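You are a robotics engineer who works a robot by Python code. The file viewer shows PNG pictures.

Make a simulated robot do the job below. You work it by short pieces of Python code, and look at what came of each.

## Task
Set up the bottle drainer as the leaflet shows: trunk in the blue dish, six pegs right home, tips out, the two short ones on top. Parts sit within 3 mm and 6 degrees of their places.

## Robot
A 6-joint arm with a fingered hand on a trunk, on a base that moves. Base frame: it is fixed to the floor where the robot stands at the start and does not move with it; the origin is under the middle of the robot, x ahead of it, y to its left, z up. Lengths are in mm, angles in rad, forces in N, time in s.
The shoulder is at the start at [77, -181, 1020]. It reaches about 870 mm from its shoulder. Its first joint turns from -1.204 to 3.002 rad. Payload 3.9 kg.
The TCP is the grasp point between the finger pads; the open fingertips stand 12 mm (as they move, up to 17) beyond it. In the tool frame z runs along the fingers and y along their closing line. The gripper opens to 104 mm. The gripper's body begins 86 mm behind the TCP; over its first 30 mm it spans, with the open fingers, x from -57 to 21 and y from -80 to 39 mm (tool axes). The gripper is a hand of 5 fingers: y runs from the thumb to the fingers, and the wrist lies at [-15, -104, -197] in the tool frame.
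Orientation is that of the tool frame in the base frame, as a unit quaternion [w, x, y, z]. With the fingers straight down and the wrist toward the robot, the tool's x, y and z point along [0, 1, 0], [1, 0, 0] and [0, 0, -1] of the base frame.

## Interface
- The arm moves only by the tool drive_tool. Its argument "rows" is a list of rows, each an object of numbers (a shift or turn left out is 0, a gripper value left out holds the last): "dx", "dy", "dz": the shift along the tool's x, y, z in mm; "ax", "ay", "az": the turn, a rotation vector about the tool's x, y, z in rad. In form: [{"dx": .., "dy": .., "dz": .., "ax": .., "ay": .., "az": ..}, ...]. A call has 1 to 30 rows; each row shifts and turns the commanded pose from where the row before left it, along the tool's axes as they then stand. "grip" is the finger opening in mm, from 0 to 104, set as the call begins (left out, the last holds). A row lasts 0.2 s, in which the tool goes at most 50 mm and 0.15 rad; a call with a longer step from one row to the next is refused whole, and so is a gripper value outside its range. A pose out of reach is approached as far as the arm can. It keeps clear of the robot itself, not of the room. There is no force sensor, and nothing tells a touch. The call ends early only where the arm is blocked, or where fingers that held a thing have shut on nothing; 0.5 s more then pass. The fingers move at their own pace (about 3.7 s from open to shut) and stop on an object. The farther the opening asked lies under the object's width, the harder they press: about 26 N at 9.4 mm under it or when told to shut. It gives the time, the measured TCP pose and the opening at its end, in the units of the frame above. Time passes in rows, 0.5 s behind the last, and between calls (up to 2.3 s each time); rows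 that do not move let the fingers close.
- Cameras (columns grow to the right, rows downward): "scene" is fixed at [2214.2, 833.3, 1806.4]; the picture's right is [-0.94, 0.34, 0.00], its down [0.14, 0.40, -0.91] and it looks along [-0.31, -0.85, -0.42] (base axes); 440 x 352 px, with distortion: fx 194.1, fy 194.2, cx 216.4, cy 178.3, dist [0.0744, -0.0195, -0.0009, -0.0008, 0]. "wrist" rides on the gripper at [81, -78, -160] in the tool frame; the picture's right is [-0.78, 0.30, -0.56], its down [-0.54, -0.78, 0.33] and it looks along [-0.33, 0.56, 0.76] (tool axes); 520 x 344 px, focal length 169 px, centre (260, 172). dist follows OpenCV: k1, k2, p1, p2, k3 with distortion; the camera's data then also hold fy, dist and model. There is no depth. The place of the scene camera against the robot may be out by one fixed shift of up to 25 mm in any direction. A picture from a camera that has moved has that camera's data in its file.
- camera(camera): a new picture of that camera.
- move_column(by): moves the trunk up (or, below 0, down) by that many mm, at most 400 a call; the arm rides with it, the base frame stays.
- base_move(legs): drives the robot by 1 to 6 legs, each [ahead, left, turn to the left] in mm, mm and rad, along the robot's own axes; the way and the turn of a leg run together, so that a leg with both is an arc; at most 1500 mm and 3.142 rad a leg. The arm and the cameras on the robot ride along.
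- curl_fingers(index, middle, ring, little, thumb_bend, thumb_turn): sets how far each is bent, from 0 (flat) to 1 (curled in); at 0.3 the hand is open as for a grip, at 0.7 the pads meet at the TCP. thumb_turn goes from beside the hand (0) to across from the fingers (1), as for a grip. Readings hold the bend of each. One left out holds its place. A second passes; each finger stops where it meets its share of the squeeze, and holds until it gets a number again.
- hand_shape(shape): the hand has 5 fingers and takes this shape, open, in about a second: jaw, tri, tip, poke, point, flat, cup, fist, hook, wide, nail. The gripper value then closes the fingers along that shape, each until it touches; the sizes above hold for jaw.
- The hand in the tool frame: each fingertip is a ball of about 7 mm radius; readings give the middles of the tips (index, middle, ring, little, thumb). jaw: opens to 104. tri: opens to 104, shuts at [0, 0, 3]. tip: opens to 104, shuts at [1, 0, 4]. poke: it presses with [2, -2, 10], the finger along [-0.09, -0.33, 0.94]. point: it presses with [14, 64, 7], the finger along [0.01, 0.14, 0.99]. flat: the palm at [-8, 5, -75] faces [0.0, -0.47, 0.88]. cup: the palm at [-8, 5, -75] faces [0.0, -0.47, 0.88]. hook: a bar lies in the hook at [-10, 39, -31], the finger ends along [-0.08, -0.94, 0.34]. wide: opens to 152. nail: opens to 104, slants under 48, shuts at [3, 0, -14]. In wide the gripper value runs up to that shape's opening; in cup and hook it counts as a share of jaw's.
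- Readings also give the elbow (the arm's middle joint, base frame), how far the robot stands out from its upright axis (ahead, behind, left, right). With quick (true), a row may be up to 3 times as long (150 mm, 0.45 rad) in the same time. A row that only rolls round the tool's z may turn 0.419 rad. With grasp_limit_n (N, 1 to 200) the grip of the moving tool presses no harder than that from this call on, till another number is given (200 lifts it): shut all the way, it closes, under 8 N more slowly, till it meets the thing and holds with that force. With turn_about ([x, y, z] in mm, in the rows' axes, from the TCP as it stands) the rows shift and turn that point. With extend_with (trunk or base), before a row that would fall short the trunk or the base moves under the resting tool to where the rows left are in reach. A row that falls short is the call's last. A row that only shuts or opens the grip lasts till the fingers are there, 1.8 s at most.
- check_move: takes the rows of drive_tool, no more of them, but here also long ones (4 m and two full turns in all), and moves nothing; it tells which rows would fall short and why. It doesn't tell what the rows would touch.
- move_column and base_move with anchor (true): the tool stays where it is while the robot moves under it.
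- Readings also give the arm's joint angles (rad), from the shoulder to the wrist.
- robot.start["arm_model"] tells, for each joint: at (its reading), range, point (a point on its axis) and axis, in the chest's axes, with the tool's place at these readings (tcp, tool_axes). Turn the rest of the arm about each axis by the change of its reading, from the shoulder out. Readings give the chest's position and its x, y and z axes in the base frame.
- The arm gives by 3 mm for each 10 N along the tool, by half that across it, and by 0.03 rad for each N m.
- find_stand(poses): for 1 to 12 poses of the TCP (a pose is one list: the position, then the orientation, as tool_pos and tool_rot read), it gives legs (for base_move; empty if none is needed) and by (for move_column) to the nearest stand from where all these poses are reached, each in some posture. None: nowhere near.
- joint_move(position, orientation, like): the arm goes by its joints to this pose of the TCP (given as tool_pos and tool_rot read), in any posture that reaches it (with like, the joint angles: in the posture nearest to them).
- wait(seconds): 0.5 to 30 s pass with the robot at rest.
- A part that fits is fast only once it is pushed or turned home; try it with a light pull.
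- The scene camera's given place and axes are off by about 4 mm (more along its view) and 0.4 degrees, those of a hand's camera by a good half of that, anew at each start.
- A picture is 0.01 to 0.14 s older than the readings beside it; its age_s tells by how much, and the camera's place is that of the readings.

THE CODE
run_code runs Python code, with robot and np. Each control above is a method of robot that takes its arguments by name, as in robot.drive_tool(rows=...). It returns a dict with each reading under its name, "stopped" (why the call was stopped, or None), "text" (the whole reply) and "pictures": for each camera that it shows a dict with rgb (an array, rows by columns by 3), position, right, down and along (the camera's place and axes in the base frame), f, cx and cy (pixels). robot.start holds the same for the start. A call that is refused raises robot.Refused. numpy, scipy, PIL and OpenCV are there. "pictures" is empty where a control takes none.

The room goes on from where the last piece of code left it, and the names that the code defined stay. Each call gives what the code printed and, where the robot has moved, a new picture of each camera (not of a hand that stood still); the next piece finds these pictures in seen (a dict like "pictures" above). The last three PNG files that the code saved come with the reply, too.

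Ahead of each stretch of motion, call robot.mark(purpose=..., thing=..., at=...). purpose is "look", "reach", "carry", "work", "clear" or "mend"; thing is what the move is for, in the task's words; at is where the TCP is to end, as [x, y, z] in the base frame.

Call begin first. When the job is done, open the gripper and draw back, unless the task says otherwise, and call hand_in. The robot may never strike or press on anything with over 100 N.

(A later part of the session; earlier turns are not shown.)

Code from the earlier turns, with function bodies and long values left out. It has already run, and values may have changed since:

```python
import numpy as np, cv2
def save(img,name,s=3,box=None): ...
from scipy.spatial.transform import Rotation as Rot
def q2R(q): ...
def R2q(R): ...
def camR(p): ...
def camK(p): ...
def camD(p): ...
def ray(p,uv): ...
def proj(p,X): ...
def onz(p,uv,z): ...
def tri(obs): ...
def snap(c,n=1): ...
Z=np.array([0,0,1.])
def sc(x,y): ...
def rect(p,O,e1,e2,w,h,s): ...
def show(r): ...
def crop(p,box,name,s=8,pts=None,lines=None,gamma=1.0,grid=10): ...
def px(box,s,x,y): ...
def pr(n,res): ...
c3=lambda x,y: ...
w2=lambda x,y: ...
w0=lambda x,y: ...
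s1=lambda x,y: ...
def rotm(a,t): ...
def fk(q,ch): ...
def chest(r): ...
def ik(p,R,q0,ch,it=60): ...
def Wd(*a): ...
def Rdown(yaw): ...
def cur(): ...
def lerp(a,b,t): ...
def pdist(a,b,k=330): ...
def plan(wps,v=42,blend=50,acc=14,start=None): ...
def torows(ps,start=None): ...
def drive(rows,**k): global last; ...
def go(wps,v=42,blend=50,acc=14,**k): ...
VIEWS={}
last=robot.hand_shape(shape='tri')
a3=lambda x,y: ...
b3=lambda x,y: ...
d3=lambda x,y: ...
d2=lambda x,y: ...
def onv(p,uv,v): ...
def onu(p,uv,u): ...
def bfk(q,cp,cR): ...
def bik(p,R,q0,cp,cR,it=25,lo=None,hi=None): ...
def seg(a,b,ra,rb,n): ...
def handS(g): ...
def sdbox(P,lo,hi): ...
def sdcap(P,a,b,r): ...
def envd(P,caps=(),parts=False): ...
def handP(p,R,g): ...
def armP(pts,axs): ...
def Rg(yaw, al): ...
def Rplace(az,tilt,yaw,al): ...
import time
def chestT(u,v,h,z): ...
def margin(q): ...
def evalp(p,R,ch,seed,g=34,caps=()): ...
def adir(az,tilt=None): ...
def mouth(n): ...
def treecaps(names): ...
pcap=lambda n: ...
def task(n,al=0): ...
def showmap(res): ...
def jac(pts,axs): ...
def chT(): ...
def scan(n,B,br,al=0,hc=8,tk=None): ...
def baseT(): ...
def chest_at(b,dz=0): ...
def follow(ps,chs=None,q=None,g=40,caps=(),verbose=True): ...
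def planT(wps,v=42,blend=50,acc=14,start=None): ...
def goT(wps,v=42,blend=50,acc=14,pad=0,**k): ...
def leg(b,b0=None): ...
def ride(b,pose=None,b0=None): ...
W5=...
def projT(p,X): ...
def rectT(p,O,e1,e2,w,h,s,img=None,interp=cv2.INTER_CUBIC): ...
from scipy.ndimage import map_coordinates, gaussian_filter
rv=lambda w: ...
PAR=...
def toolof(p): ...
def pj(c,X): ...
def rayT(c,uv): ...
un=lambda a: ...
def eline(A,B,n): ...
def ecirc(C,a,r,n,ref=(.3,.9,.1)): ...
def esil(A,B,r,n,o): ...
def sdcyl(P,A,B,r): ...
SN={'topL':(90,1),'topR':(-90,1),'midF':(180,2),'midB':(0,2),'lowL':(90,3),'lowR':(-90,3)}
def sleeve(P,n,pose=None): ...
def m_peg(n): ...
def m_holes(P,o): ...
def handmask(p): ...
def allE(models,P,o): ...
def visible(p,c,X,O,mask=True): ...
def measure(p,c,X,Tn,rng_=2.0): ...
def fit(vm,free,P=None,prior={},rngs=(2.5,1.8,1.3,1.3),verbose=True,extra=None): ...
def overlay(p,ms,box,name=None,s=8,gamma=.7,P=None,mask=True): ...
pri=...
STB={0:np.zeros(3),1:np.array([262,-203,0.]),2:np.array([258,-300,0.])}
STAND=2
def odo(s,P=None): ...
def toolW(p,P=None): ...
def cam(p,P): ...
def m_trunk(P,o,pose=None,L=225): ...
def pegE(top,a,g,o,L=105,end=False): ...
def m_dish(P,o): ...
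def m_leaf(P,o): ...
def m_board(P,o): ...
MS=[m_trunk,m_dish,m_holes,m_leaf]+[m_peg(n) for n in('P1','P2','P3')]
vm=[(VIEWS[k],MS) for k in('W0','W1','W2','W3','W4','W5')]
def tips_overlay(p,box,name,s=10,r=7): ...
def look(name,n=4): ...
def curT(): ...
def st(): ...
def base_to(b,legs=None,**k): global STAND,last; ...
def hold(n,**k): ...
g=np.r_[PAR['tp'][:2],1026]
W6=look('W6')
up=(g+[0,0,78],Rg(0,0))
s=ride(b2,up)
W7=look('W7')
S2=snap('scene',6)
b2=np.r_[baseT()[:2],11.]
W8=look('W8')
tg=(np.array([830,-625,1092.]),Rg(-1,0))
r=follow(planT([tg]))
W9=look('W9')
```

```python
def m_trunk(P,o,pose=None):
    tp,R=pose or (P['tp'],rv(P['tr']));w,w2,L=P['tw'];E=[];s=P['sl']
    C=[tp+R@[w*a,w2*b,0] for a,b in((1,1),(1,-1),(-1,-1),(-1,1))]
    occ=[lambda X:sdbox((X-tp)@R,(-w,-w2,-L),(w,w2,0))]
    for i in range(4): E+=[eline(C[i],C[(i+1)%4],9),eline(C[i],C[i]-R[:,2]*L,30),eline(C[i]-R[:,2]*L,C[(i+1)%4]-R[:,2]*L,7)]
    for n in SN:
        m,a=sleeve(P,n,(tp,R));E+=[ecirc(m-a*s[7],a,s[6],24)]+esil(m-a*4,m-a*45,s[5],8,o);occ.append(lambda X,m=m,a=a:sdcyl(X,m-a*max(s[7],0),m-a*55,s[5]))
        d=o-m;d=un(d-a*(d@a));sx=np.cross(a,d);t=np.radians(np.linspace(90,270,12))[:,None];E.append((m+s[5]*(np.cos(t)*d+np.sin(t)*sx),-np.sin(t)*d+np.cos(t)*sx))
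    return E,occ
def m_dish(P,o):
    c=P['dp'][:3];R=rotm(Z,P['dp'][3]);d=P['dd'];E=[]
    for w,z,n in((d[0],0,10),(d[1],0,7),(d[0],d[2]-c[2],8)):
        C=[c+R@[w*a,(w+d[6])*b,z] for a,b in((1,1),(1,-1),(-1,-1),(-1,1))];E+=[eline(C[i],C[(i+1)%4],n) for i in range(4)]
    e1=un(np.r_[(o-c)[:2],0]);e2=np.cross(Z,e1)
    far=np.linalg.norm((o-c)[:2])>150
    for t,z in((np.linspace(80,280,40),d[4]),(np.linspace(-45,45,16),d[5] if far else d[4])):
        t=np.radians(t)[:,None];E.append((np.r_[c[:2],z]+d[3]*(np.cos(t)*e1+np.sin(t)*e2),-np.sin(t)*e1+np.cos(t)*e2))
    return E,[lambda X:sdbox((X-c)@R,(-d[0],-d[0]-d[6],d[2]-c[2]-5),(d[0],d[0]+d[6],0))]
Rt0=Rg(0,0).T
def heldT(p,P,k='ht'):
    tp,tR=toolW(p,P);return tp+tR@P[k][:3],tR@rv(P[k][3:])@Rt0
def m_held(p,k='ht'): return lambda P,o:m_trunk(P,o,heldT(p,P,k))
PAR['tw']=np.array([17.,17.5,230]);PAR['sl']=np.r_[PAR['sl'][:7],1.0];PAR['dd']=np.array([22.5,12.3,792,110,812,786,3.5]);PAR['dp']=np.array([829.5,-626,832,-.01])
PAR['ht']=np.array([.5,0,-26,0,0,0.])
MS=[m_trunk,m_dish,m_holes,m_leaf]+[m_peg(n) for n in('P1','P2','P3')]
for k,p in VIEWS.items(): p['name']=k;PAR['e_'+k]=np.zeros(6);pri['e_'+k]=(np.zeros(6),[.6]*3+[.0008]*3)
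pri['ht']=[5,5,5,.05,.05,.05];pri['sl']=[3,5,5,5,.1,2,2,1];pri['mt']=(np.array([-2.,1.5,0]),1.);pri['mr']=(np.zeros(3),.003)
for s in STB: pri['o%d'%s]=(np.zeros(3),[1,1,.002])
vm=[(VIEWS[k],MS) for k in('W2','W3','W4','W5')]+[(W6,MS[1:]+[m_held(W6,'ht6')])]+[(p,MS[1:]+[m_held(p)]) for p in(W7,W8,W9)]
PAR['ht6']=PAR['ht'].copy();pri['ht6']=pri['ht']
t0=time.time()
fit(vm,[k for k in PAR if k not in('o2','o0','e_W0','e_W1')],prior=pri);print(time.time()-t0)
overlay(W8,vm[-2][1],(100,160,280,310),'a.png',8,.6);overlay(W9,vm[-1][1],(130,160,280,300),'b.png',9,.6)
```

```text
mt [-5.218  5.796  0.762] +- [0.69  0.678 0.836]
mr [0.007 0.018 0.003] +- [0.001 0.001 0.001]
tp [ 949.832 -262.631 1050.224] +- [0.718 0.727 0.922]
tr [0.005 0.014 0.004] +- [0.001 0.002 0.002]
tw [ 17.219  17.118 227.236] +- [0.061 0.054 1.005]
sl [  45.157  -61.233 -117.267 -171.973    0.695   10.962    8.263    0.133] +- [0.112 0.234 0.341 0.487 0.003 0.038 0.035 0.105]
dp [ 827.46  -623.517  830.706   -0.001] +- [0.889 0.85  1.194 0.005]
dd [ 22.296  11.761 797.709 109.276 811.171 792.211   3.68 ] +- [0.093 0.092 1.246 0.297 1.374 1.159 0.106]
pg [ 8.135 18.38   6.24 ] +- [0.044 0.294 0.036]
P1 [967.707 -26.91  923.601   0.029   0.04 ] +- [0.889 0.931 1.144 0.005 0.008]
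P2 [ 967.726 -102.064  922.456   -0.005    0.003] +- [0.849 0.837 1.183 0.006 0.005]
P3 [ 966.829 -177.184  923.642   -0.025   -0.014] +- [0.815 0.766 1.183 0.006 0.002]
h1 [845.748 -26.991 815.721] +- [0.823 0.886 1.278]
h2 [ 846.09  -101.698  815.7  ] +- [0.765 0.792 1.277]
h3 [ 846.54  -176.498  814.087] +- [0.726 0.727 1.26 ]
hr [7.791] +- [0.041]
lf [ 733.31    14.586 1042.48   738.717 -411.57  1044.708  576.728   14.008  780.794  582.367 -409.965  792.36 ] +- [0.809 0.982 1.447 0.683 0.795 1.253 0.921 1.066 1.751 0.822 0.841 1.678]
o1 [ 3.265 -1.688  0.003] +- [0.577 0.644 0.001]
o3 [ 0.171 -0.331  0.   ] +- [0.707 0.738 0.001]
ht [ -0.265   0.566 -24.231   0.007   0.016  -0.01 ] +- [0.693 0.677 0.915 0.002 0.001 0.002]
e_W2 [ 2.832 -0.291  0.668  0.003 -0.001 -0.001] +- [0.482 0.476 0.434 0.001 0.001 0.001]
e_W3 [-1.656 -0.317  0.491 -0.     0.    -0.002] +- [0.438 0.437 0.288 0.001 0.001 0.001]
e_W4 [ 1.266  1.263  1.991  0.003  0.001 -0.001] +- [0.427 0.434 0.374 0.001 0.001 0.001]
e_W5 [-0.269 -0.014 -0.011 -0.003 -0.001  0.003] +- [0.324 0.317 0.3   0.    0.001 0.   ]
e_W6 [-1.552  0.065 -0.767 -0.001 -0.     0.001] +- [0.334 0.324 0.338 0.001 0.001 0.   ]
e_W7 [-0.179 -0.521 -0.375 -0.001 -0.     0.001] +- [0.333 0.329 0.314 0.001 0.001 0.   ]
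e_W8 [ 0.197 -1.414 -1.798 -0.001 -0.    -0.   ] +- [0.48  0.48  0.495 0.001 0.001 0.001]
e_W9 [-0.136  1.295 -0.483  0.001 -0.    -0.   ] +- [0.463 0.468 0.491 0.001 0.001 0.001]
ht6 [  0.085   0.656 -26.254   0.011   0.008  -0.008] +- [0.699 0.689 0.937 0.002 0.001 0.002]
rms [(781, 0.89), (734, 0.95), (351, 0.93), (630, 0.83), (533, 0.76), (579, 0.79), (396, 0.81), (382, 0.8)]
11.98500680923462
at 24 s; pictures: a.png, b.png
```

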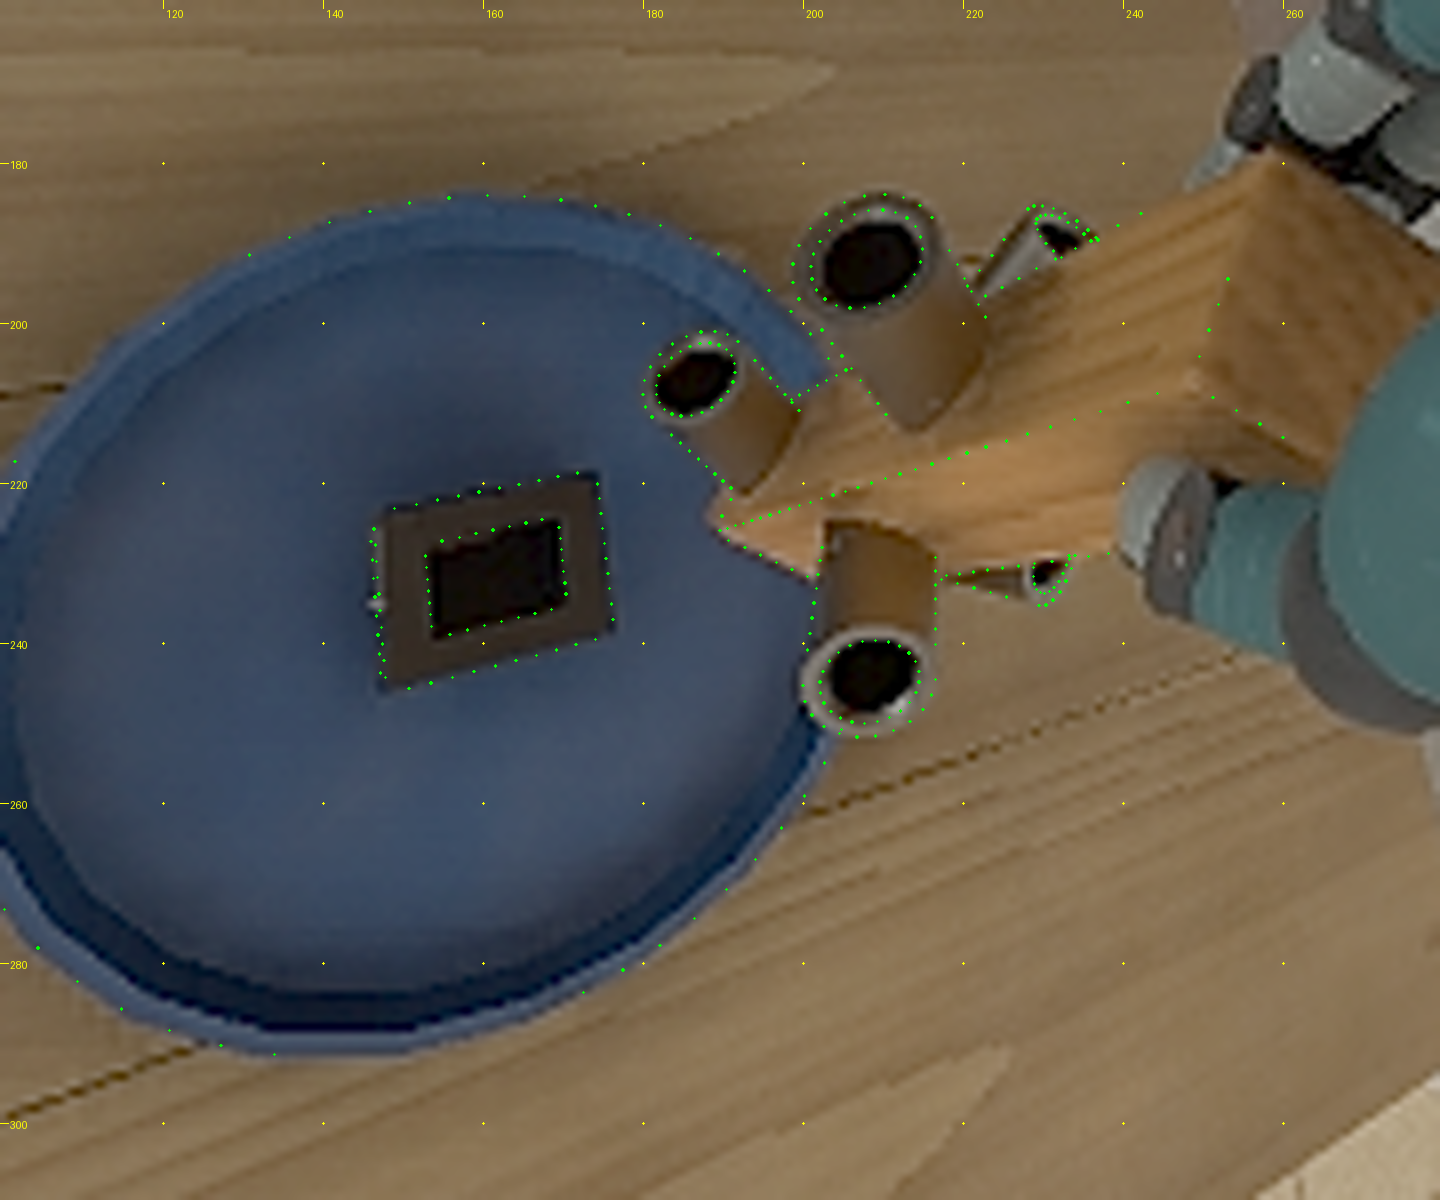

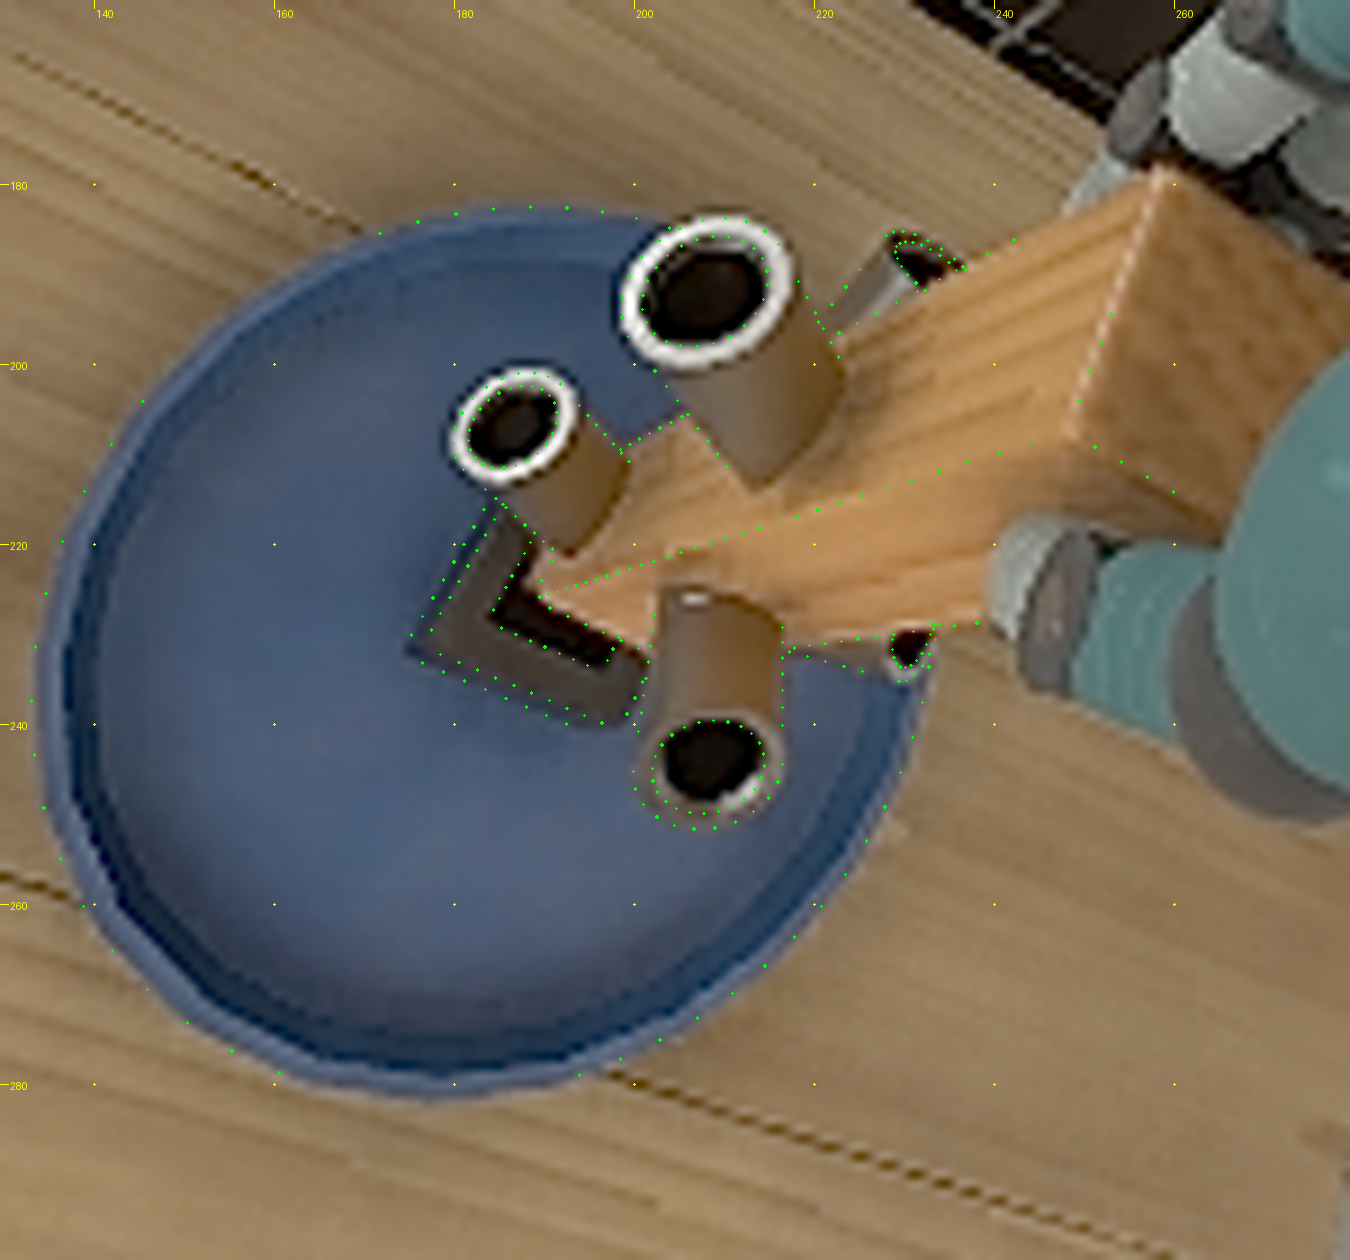

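```python
PAR['pl']=np.array([1073,0,784,794.]);pri['pl']=[10,.02,10,10]
PAR['ci']=np.array([169.1,0.]);pri['ci']=(np.array([169.1,0]),[1.,.01])
def planes(P):
    w=P['pl'];return {'wall':(np.array([w[0],-400,0]),un([1,w[1],0])),'table':(Z*w[2],Z),'board':(Z*w[3],Z)}
AXS={'wall':np.array([[0,1.,0],[0,0,1]]),'table':np.array([[0,1.,0],[1,0,0]]),'board':np.array([[0,1.,0],[1,0,0]])}
def raysT(c,uv,P=None):
    f,k=(P or PAR)['ci'];x=(uv-[259.5,171.5])/f;x=x*(1+k*(x**2).sum(-1,keepdims=True));return np.concatenate([x,np.ones(x.shape[:-1]+(1,))],-1)@c[1]
def hit(c,uv,pl,P=None): d=raysT(c,uv,P);return c[0]+d*(((pl[0]-c[0])@pl[1])/(d@pl[1]))[...,None]
CELL={'wall':[(v,z) for v in range(-930,-150,45) for z in range(830,1440,45) if z<1070 or v<-500],
      'table':[(v,u) for v in range(-920,130,45) for u in range(610,1040,45) if not(-450<v<50 and u<820) and not(-360<v<85 and u>760) and np.hypot(u-829,v+625)>165],
      'board':[(v,u) for v in range(-285,20,40) for u in(835,870,905,940,1000) if min(np.hypot(u-a,v-b) for a,b in[(850,-26),(850,-100),(850,-175),(968,-27),(968,-101),(968,-175),(950,-250),(950,-275)])>48]}
GRID={'wall':(-980,780,880,720),'table':(-980,560,1170,530),'board':(-340,780,420,280)}
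def rectplane(p,n,occ=()):
    c=cam(p,PAR);pl=planes(PAR)[n];a0,b0,w,h=GRID[n];A,Bq=np.meshgrid(a0+np.arange(w//2)*2.,b0+np.arange(h//2)*2.)
    X=A[...,None]*AXS[n][0]+Bq[...,None]*AXS[n][1];e=np.cross(*AXS[n]);X=X+e*(((pl[0]-X)@pl[1])/(e@pl[1]))[...,None]
    uv=pj(c,X).astype(np.float32);ok=((X-c[0])@c[1][2]>30)
    if 'hm' not in p: p['hm']=handmask(p)
    m=1-cv2.dilate(p['hm'],np.ones((5,5),np.uint8))
    for a,b,r in occ:
        for s in seg(a,b,r,r,30):
            zc=(s[:3]-c[0])@c[1][2]
            if zc>30: q=pj(c,s[:3]);cv2.circle(m,(int(np.clip(q[0],-999,999)),int(np.clip(q[1],-999,999))),int(r*169*np.linalg.norm(s[:3]-c[0])/zc**2+2),0,-1)
    ok&=cv2.remap(m,uv[...,0],uv[...,1],cv2.INTER_NEAREST)>0
    I=cv2.remap(np.sqrt(p['rgb'].astype(np.float32).mean(2)+5),uv[...,0],uv[...,1],cv2.INTER_CUBIC)
    return dict(I=gaussian_filter(I,1.3)-gaussian_filter(I,5),ok=ok,uv=uv)
def match(p,q,occp=(),occq=()):
    out=[]
    for n in CELL:
        A=rectplane(p,n,occp);Bq=rectplane(q,n,occq);a0,b0,_,_=GRID[n];h=14;s=4;L=[]
        for a,b in CELL[n]:
            i,j=(b-b0)//2,(a-a0)//2
            if min(i,j)<h+s or not(A['ok'][i-h-2:i+h+3,j-h-2:j+h+3].all() and Bq['ok'][i-h-2:i+h+3,j-h-2:j+h+3].all()): continue
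            Js=[np.stack([D['uv'][i,j+1]-D['uv'][i,j],D['uv'][i+1,j]-D['uv'][i,j]],1)/2 for D in(A,Bq)]
            if min(np.linalg.svd(J)[1][1] for J in Js)<.2: continue
            t=A['I'][i-h:i+h+1,j-h:j+h+1];S=Bq['I'][i-h-s:i+h+s+1,j-h-s:j+h+s+1]
            if S.shape!=(2*(h+s)+1,)*2: continue
            C=cv2.matchTemplate(S,t,cv2.TM_CCOEFF_NORMED);yy,xx=np.mgrid[-s:s+1,-s:s+1];y,x=np.unravel_index((C-.003*(xx**2+yy**2)).argmax(),C.shape)
            if C[y,x]<.8 or min(x,y)==0 or max(x,y)==2*s: continue
            gy,gx=np.gradient(t/t.std());G=np.c_[gx.ravel(),gy.ravel()];H=G.T@G/len(G);d=np.array([x-s,y-s],float);yy,xx=np.mgrid[i-h:i+h+1,j-h:j+h+1]
            for it in range(4):
                w=map_coordinates(Bq['I'],[yy+d[1],xx+d[0]],order=1);e=((t-t.mean())/t.std()-(w-w.mean())/w.std()).ravel();d+=np.linalg.solve(H+.005*np.eye(2),G.T@e/len(G))
            Cv=np.linalg.inv(H+1e-4*np.eye(2))*4*(e.var()+.02)/12
            for J in Js: Ji=np.linalg.inv(J);Cv+=.1**2*Ji@Ji.T
            L.append((A['uv'][i,j],[map_coordinates(Bq['uv'][...,k],[[i+d[1]],[j+d[0]]],order=1)[0] for k in(0,1)],np.linalg.cholesky(np.linalg.inv(Cv))))
        if L: out.append((p,q,n)+tuple(np.array(x,float) for x in zip(*L)))
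    return out
def mres(M,P):
    pl=planes(P);cs={}
    def cc(p):
        if id(p) not in cs: cs[id(p)]=cam(p,P)
        return cs[id(p)]
    return np.concatenate([np.einsum('ni,nij->nj',(hit(cc(p),a,pl[n],P)-hit(cc(q),b,pl[n],P))@AXS[n].T,S).ravel() for p,q,n,a,b,S in M]) if M else np.zeros(0)
def fit(vm,free,P=None,prior=None,rngs=(2.5,1.8,1.3,1.3),verbose=True,M=(),sig=.45,extra=None):
    prior=pri if prior is None else prior
    P=PAR if P is None else P;P0_={k:P[k].copy() for k in free};sz=[len(P[k]) for k in free]
    def unp(x):
        Q=dict(P);i=0
        for k,n in zip(free,sz): Q[k]=x[i:i+n];i+=n
        return Q
    x=np.concatenate([P[k] for k in free])
    for rg in rngs:
        Q=unp(x);D=[]
        for p,ms in vm:
            c=cam(p,Q);X,Tn,O=allE(ms,Q,c[0]);ok=visible(p,c,X,O)
            D.append((ok,)+(measure(p,c,X[ok],Tn[ok],rg) if ok.any() else (np.zeros((0,2)),np.zeros((0,2)),np.zeros(0))))
        def res(x):
            Q=unp(x);r=[np.zeros(0)]
            for (p,ms),(ok,uv,n,w) in zip(vm,D):
                c=cam(p,Q);X,_,_=allE(ms,Q,c[0]);r.append(((pj(c,X[ok])-uv)*n).sum(1)/sig)
            r.append(mres(M,Q))
            for k in free:
                pr_=prior.get(k,50.);mu,sg=pr_ if isinstance(pr_,tuple) else (P0_[k],pr_);r.append((Q[k]-mu)/np.array(sg))
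            if extra: r.append(extra(Q))
            return np.concatenate(r)
        r0=res(x);J=np.array([(res(x+1e-5*e)-r0)/1e-5 for e in np.eye(len(x))]).T
        w0=np.concatenate([np.zeros(0)]+[d[3] for d in D]);ne=len(w0);nm=len(mres(M,Q));dx=np.zeros(len(x))
        for it in range(8):
            r=r0+J@dx;w=np.ones(len(r));k=max(1,4-it);w[:ne]=w0/(1+(r[:ne]*sig/(.35*k))**2);w[ne:ne+nm]=1/(1+(r[ne:ne+nm]/(1.5*k))**2)
            H=J.T@(J*w[:,None]);dx=-np.linalg.solve(H,J.T@(w*r0))
        x=x+dx
    sd=unp(np.sqrt(np.diag(np.linalg.inv(H))));Q=unp(x)
    for k in free:
        P[k]=Q[k].copy()
        if verbose is True or (verbose and k in verbose): print(k,P[k].round(4).tolist(),'+-',sd[k])
    if verbose: print('edges',ne,'med px',np.median(np.abs(r[:ne][w0>.5]))*sig if ne else 0,'patches',nm//2,np.median(np.abs(r[ne:ne+nm])) if nm else 0)
for k in VIEWS: PAR['e_'+k]*=0;pri['e_'+k]=(np.zeros(6),[1.]*3+[.002]*3)
for s in STB: PAR['o%d'%s]*=0
PAR['mt']=np.array([-2.,1.5,0]);PAR['mr']=np.array([0,.003,0.])
ks=['W2','W3','W4','W5','W6','W7','W8','W9'];t0=time.time()
import itertools
MM=[]
for a,b in itertools.combinations(ks,2): MM+=match(VIEWS[a],VIEWS[b])
print(time.time()-t0,{n:sum(len(m[3]) for m in MM if m[2]==n) for n in CELL},{k:sum(len(m[3]) for m in MM if k in(m[0]['name'],m[1]['name'])) for k in ks})
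fit([],['mt','mr','pl','ci']+['e_'+k for k in ks],M=MM,rngs=(1,1))
```

```text
2.571019411087036 {'wall': 64, 'table': 161, 'board': 135} {'W2': 76, 'W3': 118, 'W4': 97, 'W5': 88, 'W6': 85, 'W7': 102, 'W8': 59, 'W9': 95}
mt [-1.8482, 2.1454, -0.0129] +- [0.858 0.851 0.99 ]
mr [-0.0022, 0.0015, 0.0012] +- [0.002 0.002 0.002]
pl [1085.6213, 0.0014, 782.5792, 794.209] +- [1.391 0.004 1.632 1.606]
ci [169.2016, 0.0005] +- [0.351 0.001]
e_W2 [0.3529, 0.1635, -0.3431, 0.0014, -0.0013, 0.0001] +- [0.817 0.774 0.704 0.001 0.001 0.001]
e_W3 [-0.162, 0.6232, 0.9348, -0.0013, 0.0007, -0.0016] +- [0.598 0.524 0.467 0.001 0.001 0.001]
e_W4 [0.1434, 0.7773, -0.6782, 0.0008, 0.0002, 0.0009] +- [0.726 0.719 0.655 0.001 0.002 0.001]
e_W5 [0.0855, -0.3654, 0.732, -0.0009, -0.0001, 0.0013] +- [0.612 0.496 0.475 0.001 0.002 0.001]
e_W6 [-0.2196, -0.6581, -0.7319, 0.0008, -0.0003, 0.0003] +- [0.598 0.503 0.508 0.001 0.002 0.001]
e_W7 [-0.1102, -0.7501, 0.0582, -0.0, 0.0002, 0.0003] +- [0.612 0.495 0.473 0.001 0.002 0.001]
e_W8 [0.5908, -0.6508, -0.2966, 0.0002, 0.0003, -0.0001] +- [0.73  0.739 0.573 0.001 0.001 0.001]
e_W9 [-0.807, 0.8602, 0.3368, 0.0, 0.0011, -0.0003] +- [0.612 0.642 0.538 0.001 0.001 0.001]
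edges 0 med px 0 patches 360 0.23107082333751405
at 24 s; pictures: none, as the robot has not moved
```

```python
PAR['ci']=np.array([169.1,0.])
MM=[]
for a,b in itertools.combinations(ks,2): MM+=match(VIEWS[a],VIEWS[b])
MM=[m[:5]+(m[5]*2,) for m in MM]
fit([],['mt','mr','pl']+['e_'+k for k in ks],M=MM,rngs=(1,1))
OBJ=['tp','tr','tw','sl','dp','dd','pg','P1','P2','P3','h1','h2','h3','hr','lf','ht','ht6']
PAR['ht']=np.array([.5,0,-26,0,0,0.]);PAR['ht6']=PAR['ht'].copy();PAR['tp']=np.array([949.5,-261.5,1052.5]);PAR['tr']*=0;PAR['dp'][:2]=[829,-625]
for k,v in (('P1',-27),('P2',-101.5),('P3',-176)): PAR[k]=np.array([968.5,v,926,0,0]);PAR['h'+k[1]]=np.array([850.5,v+1,814])
fit(vm,OBJ,rngs=(2.5,1.8,1.3,1.2,1.2))
overlay(W8,vm[-2][1],(100,160,280,310),'a.png',8,.6);overlay(W9,vm[-1][1],(130,160,280,300),'b.png',9,.6);tips_overlay(W5,(215,135,310,265),'c.png',8)
tp_,R_=heldT(W9,PAR);print(tp_,tp_-R_[:,2]*260,Rot.from_matrix(R_).as_rotvec())
```

```text
mt [-2.005, 2.4333, 0.0032] +- [0.825 0.81  0.99 ]
mr [-0.0014, 0.0025, 0.0016] +- [0.001 0.001 0.002]
pl [1085.1341, 0.0015, 782.848, 794.1904] +- [1.177 0.002 1.456 1.441]
e_W2 [0.8462, 0.3345, -0.6815, 0.0015, -0.0014, 0.0001] +- [0.744 0.643 0.581 0.001 0.001 0.001]
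e_W3 [-0.0898, -0.093, 1.0123, 0.0001, 0.0008, -0.0013] +- [0.45  0.405 0.392 0.001 0.001 0.001]
e_W4 [-0.0112, 1.0015, -0.6615, 0.001, -0.0003, 0.0003] +- [0.681 0.645 0.56  0.001 0.001 0.001]
e_W5 [-0.1256, -0.3206, 0.9792, -0.0012, -0.0002, 0.0011] +- [0.563 0.464 0.419 0.001 0.001 0.001]
e_W6 [-0.1989, -0.416, -0.4424, -0.0002, 0.0008, 0.0001] +- [0.544 0.47  0.447 0.001 0.002 0.001]
e_W7 [-0.0324, -0.7123, 0.1555, -0.0002, 0.0009, 0.0] +- [0.555 0.463 0.414 0.001 0.001 0.001]
e_W8 [0.5162, -0.6813, -0.5128, 0.0003, 0.0002, 0.0006] +- [0.692 0.695 0.477 0.001 0.001 0.001]
e_W9 [-0.8997, 0.8871, 0.1486, 0.0003, 0.0009, 0.0001] +- [0.582 0.588 0.463 0.001 0.001 0.001]
edges 0 med px 0 patches 381 0.4535898325943703
tp [949.4202, -261.7409, 1054.1686] +- [0.171 0.105 0.319]
tr [-0.002, -0.0055, 0.0025] +- [0.001 0.001 0.002]
tw [17.2751, 17.1173, 232.2149] +- [0.072 0.065 1.308]
sl [45.2557, -61.1753, -117.7097, -173.4923, 0.6827, 11.0012, 8.4234, -0.182] +- [0.102 0.272 0.376 0.527 0.005 0.047 0.042 0.14 ]
dp [829.7615, -624.7903, 833.9626, -0.008] +- [0.078 0.131 0.232 0.006]
dd [22.3879, 11.9123, 800.9787, 108.9523, 816.4243, 794.2588, 3.663] +- [0.11  0.125 0.4   0.16  0.398 0.45  0.149]
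pg [8.1604, 18.7826, 6.7796] +- [0.061 0.466 0.048]
P1 [969.8477, -27.0755, 925.2404, -0.0151, -0.0083] +- [0.319 0.468 0.815 0.006 0.009]
P2 [970.2449, -102.0024, 925.177, 0.0088, 0.0023] +- [0.402 0.333 0.974 0.008 0.007]
P3 [969.5917, -176.943, 925.9581, -0.0083, -0.0003] +- [0.417 0.135 0.948 0.006 0.002]
h1 [849.6981, -27.0642, 815.3748] +- [0.137 0.403 1.007]
h2 [849.9403, -102.0117, 816.1099] +- [0.128 0.256 1.014]
h3 [850.2005, -176.8013, 814.7439] +- [0.14  0.154 1.026]
hr [7.8076] +- [0.056]
lf [733.3949, 15.0566, 1041.5794, 737.8228, -413.3439, 1041.7459, 579.9559, 9.9791, 784.0117, 585.7911, -409.7152, 791.6595] +- [0.199 0.746 1.481 0.187 0.625 1.117 0.441 0.654 1.695 0.449 0.571 1.577]
ht [1.6202, -1.1658, -27.3402, -0.0132, 0.0069, -0.0102] +- [0.194 0.228 0.489 0.001 0.001 0.002]
ht6 [1.8362, -0.6695, -28.2775, -0.0079, -0.0027, -0.0072] +- [0.243 0.295 0.607 0.002 0.001 0.002]
edges 4390 med px 0.18391689564538966 patches 0 0
[ 830.104 -625.995 1119.667] [ 834.939 -623.606  859.723] [ 0.009 -0.019 -0.006]
at 24 s; pictures: a.png, b.png, c.png
```

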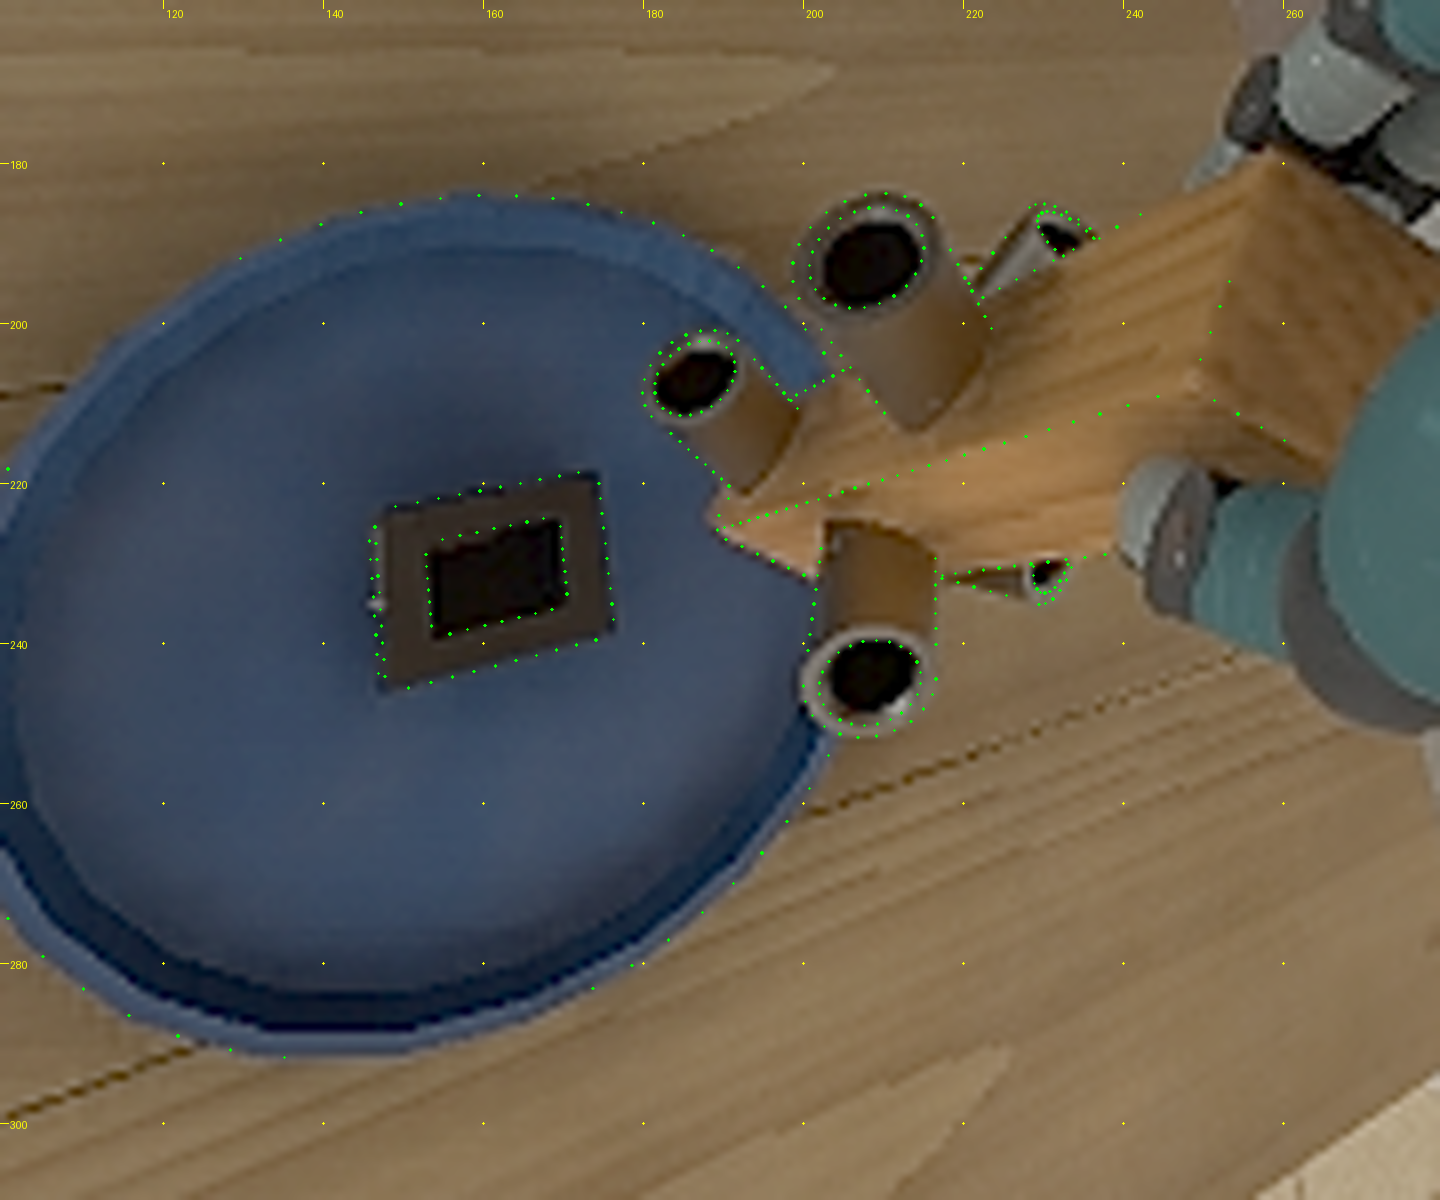

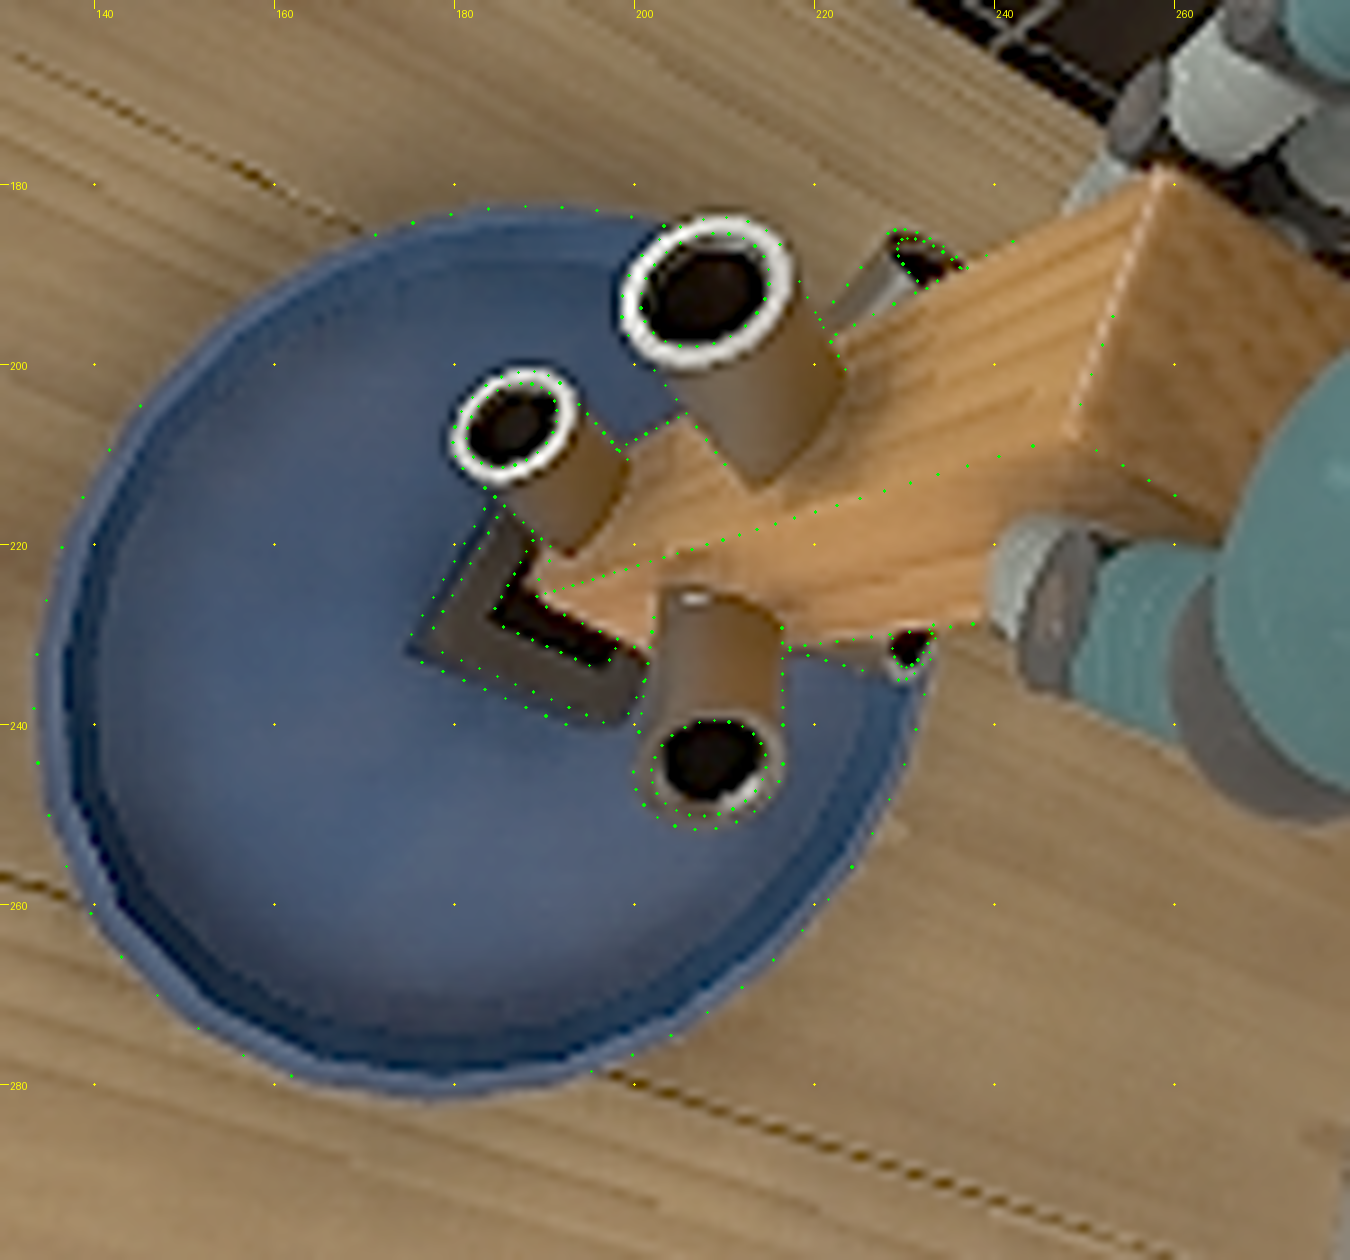

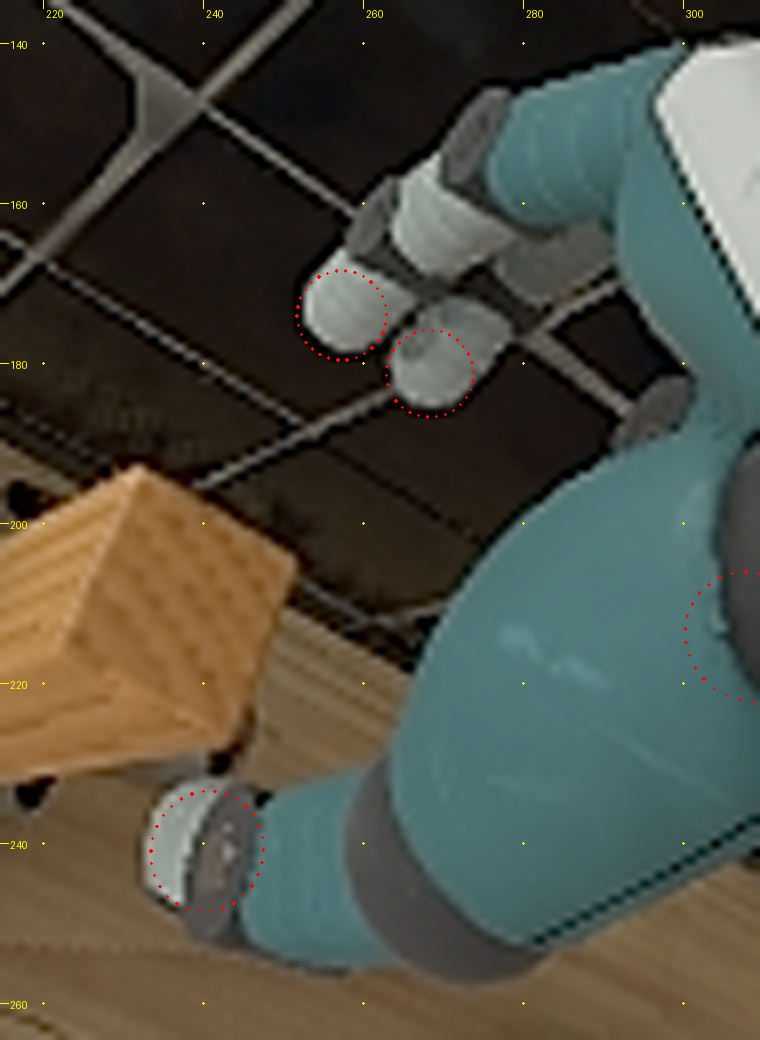

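```python
def goV(p,wps,v=42,blend=50,acc=14,pad=0,**k):
    s=toolW(p);rows=torows(plan(wps,v,blend,acc,start=s),s)+[{'dx':0.}]*pad
    t=robot.check_move(rows=rows[:30])['text']
    if 'short' in t.split('\n')[0] : raise Exception(t)
    return drive(rows,**k)
def tool_for_trunk(top,R,k='ht'):
    tR=R@Rt0.T@rv(PAR[k][3:]).T;return top-tR@PAR[k][:3],tR
def look(name,n=4,refs=(),occ=()):
    p=snap('wrist',n);p['tp'],p['tR']=cur();p['rd']={k:v for k,v in last.items() if k!='pictures'};p['stand']=STAND;p['name']=name;VIEWS[name]=p;p['occ']=occ
    PAR['e_'+name]=np.zeros(6);pri['e_'+name]=(np.zeros(6),[1.]*3+[.002]*3);p['M']=[]
    for r in refs: p['M']+=[m[:5]+(m[5]*2,) for m in match(VIEWS[r],p,VIEWS[r].get('occ',()),occ)]
    if p['M']: fit([],['e_'+name],M=p['M'],rngs=(1,1));MM.extend(p['M'])
    return p
Rd=rotm(Z,-.006)
goV(W9,[tool_for_trunk(np.r_[PAR['dp'][:2],1100],Rd)],v=10,acc=6)
W10=look('W10',refs=('W3','W8','W9','W7'))
PAR['ht10']=PAR['ht'].copy();pri['ht10']=[.5,.5,.5,.02,.02,.02]
fit([(W10,[m_dish,m_held(W10,'ht10')])],['ht10','e_W10'],M=W10['M'])
tp_,R_=heldT(W10,PAR,'ht10');print(tp_,tp_-R_[:,2]*260,Rot.from_matrix(R_).as_rotvec())
overlay(W10,[m_dish,m_held(W10,'ht10')],(160,175,240,260),'a.png',14,.6)
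S3=snap('scene',8);crop(S3,(280,150,330,200),'b.png',20,gamma=.7)
```

```text
t 26.0 stop None uvz [ 831.4 -626.2 1071.3] gap 27.5 q [-0.459, 2.098, 0.0, 1.97, 1.091, -0.539, 1.234] cz 1278.4
e_W10 [-1.0846, -0.0954, 0.4254, 0.0006, 0.0003, 0.0002] +- [0.051 0.06  0.051 0.    0.    0.   ]
edges 0 med px 0 patches 168 0.47167864017748445
ht10 [1.7476, -1.2064, -27.5111, -0.0146, 0.0038, -0.0117] +- [0.157 0.192 0.327 0.001 0.001 0.002]
e_W10 [-1.0871, -0.0868, 0.4245, 0.0006, 0.0003, 0.0002] +- [0.051 0.059 0.051 0.    0.    0.   ]
edges 355 med px 0.1751966385189725 patches 168 0.47041757066754497
[ 829.495 -624.382 1099.251] [ 829.534 -624.491  839.251] [-0.    -0.    -0.005]
at 26 s; pictures: scene, wrist, a.png, b.png
```

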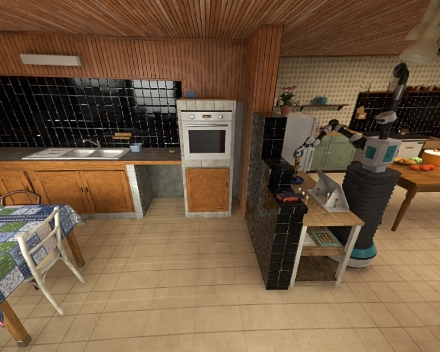

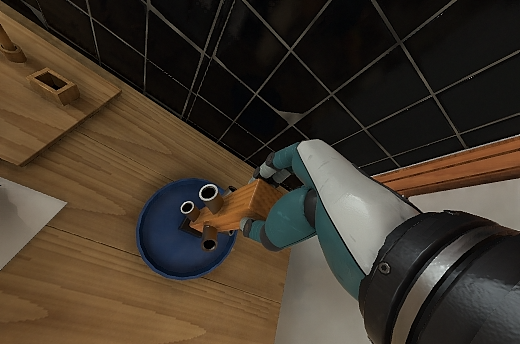

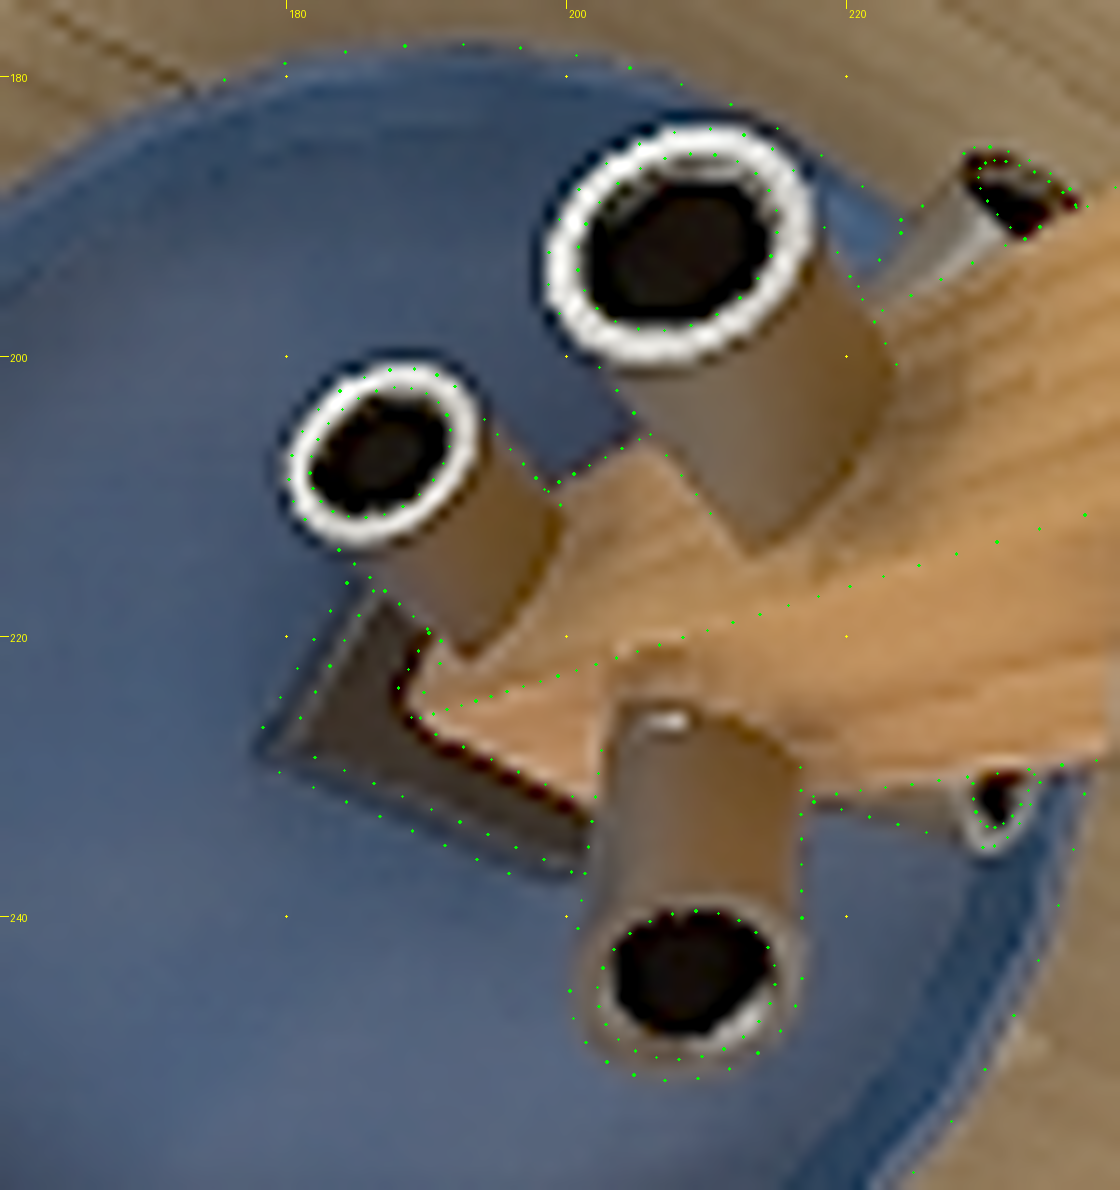

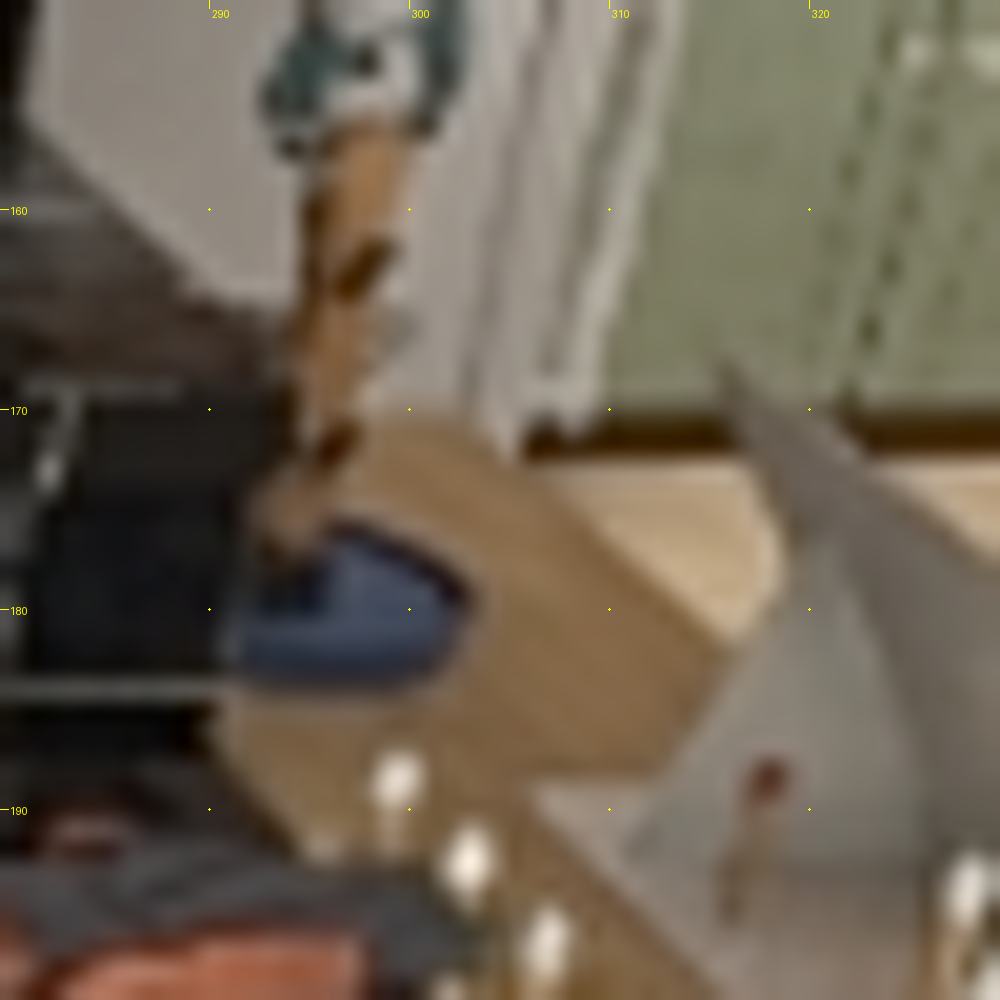

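```python
def along(d,dist,step):
    n=int(np.ceil(abs(dist)/step));d=np.array(d,float)*dist/n;return [dict(dx=float(d[0]),dy=float(d[1]),dz=float(d[2]))]*n
def trunk_state(name,refs=('W3','W8','W9','W10'),prev='ht10'):
    p=look(name,refs=refs);k='ht'+name;PAR[k]=PAR[prev].copy();pri[k]=[1,1,8,.03,.03,.03]
    fit([(p,[m_held(p,k)])],[k],rngs=(3,2.5,1.8,1.3,1.3))
    tp_,R_=heldT(p,PAR,k);print('tool',toolW(p)[0],'top',tp_,'foot',tp_-R_[:,2]*260,Rot.from_matrix(R_).as_rotvec())
    overlay(p,[m_dish,m_held(p,k)],(125,160,285,290),'a.png',8,.6);return p
dn=toolW(W10)[1].T@-Z
drive(along(dn,34,5))
W11=trunk_state('W11')
```

```text
t 27.9 stop None uvz [ 828.9 -627.8 1038.1] gap 26.3 q [-0.557, 2.08, 0.0, 1.951, 0.93, -0.492, 1.363] cz 1278.4
e_W11 [0.3494, 1.6407, 0.1717, -0.0001, 0.0007, 0.0013] +- [0.042 0.05  0.048 0.    0.    0.   ]
edges 0 med px 0 patches 237 0.5166838798872864
htW11 [2.447, -1.6608, -27.7092, -0.0215, -0.0033, -0.0161] +- [0.181 0.232 0.449 0.001 0.001 0.002]
edges 275 med px 0.16562545735640707 patches 0 0
tool [ 829.272 -626.207 1038.276] top [ 828.011 -623.616 1065.993] foot [ 830.231 -625.615  806.011] [-0.008 -0.009 -0.   ]
at 28 s; pictures: scene, wrist, a.png
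```

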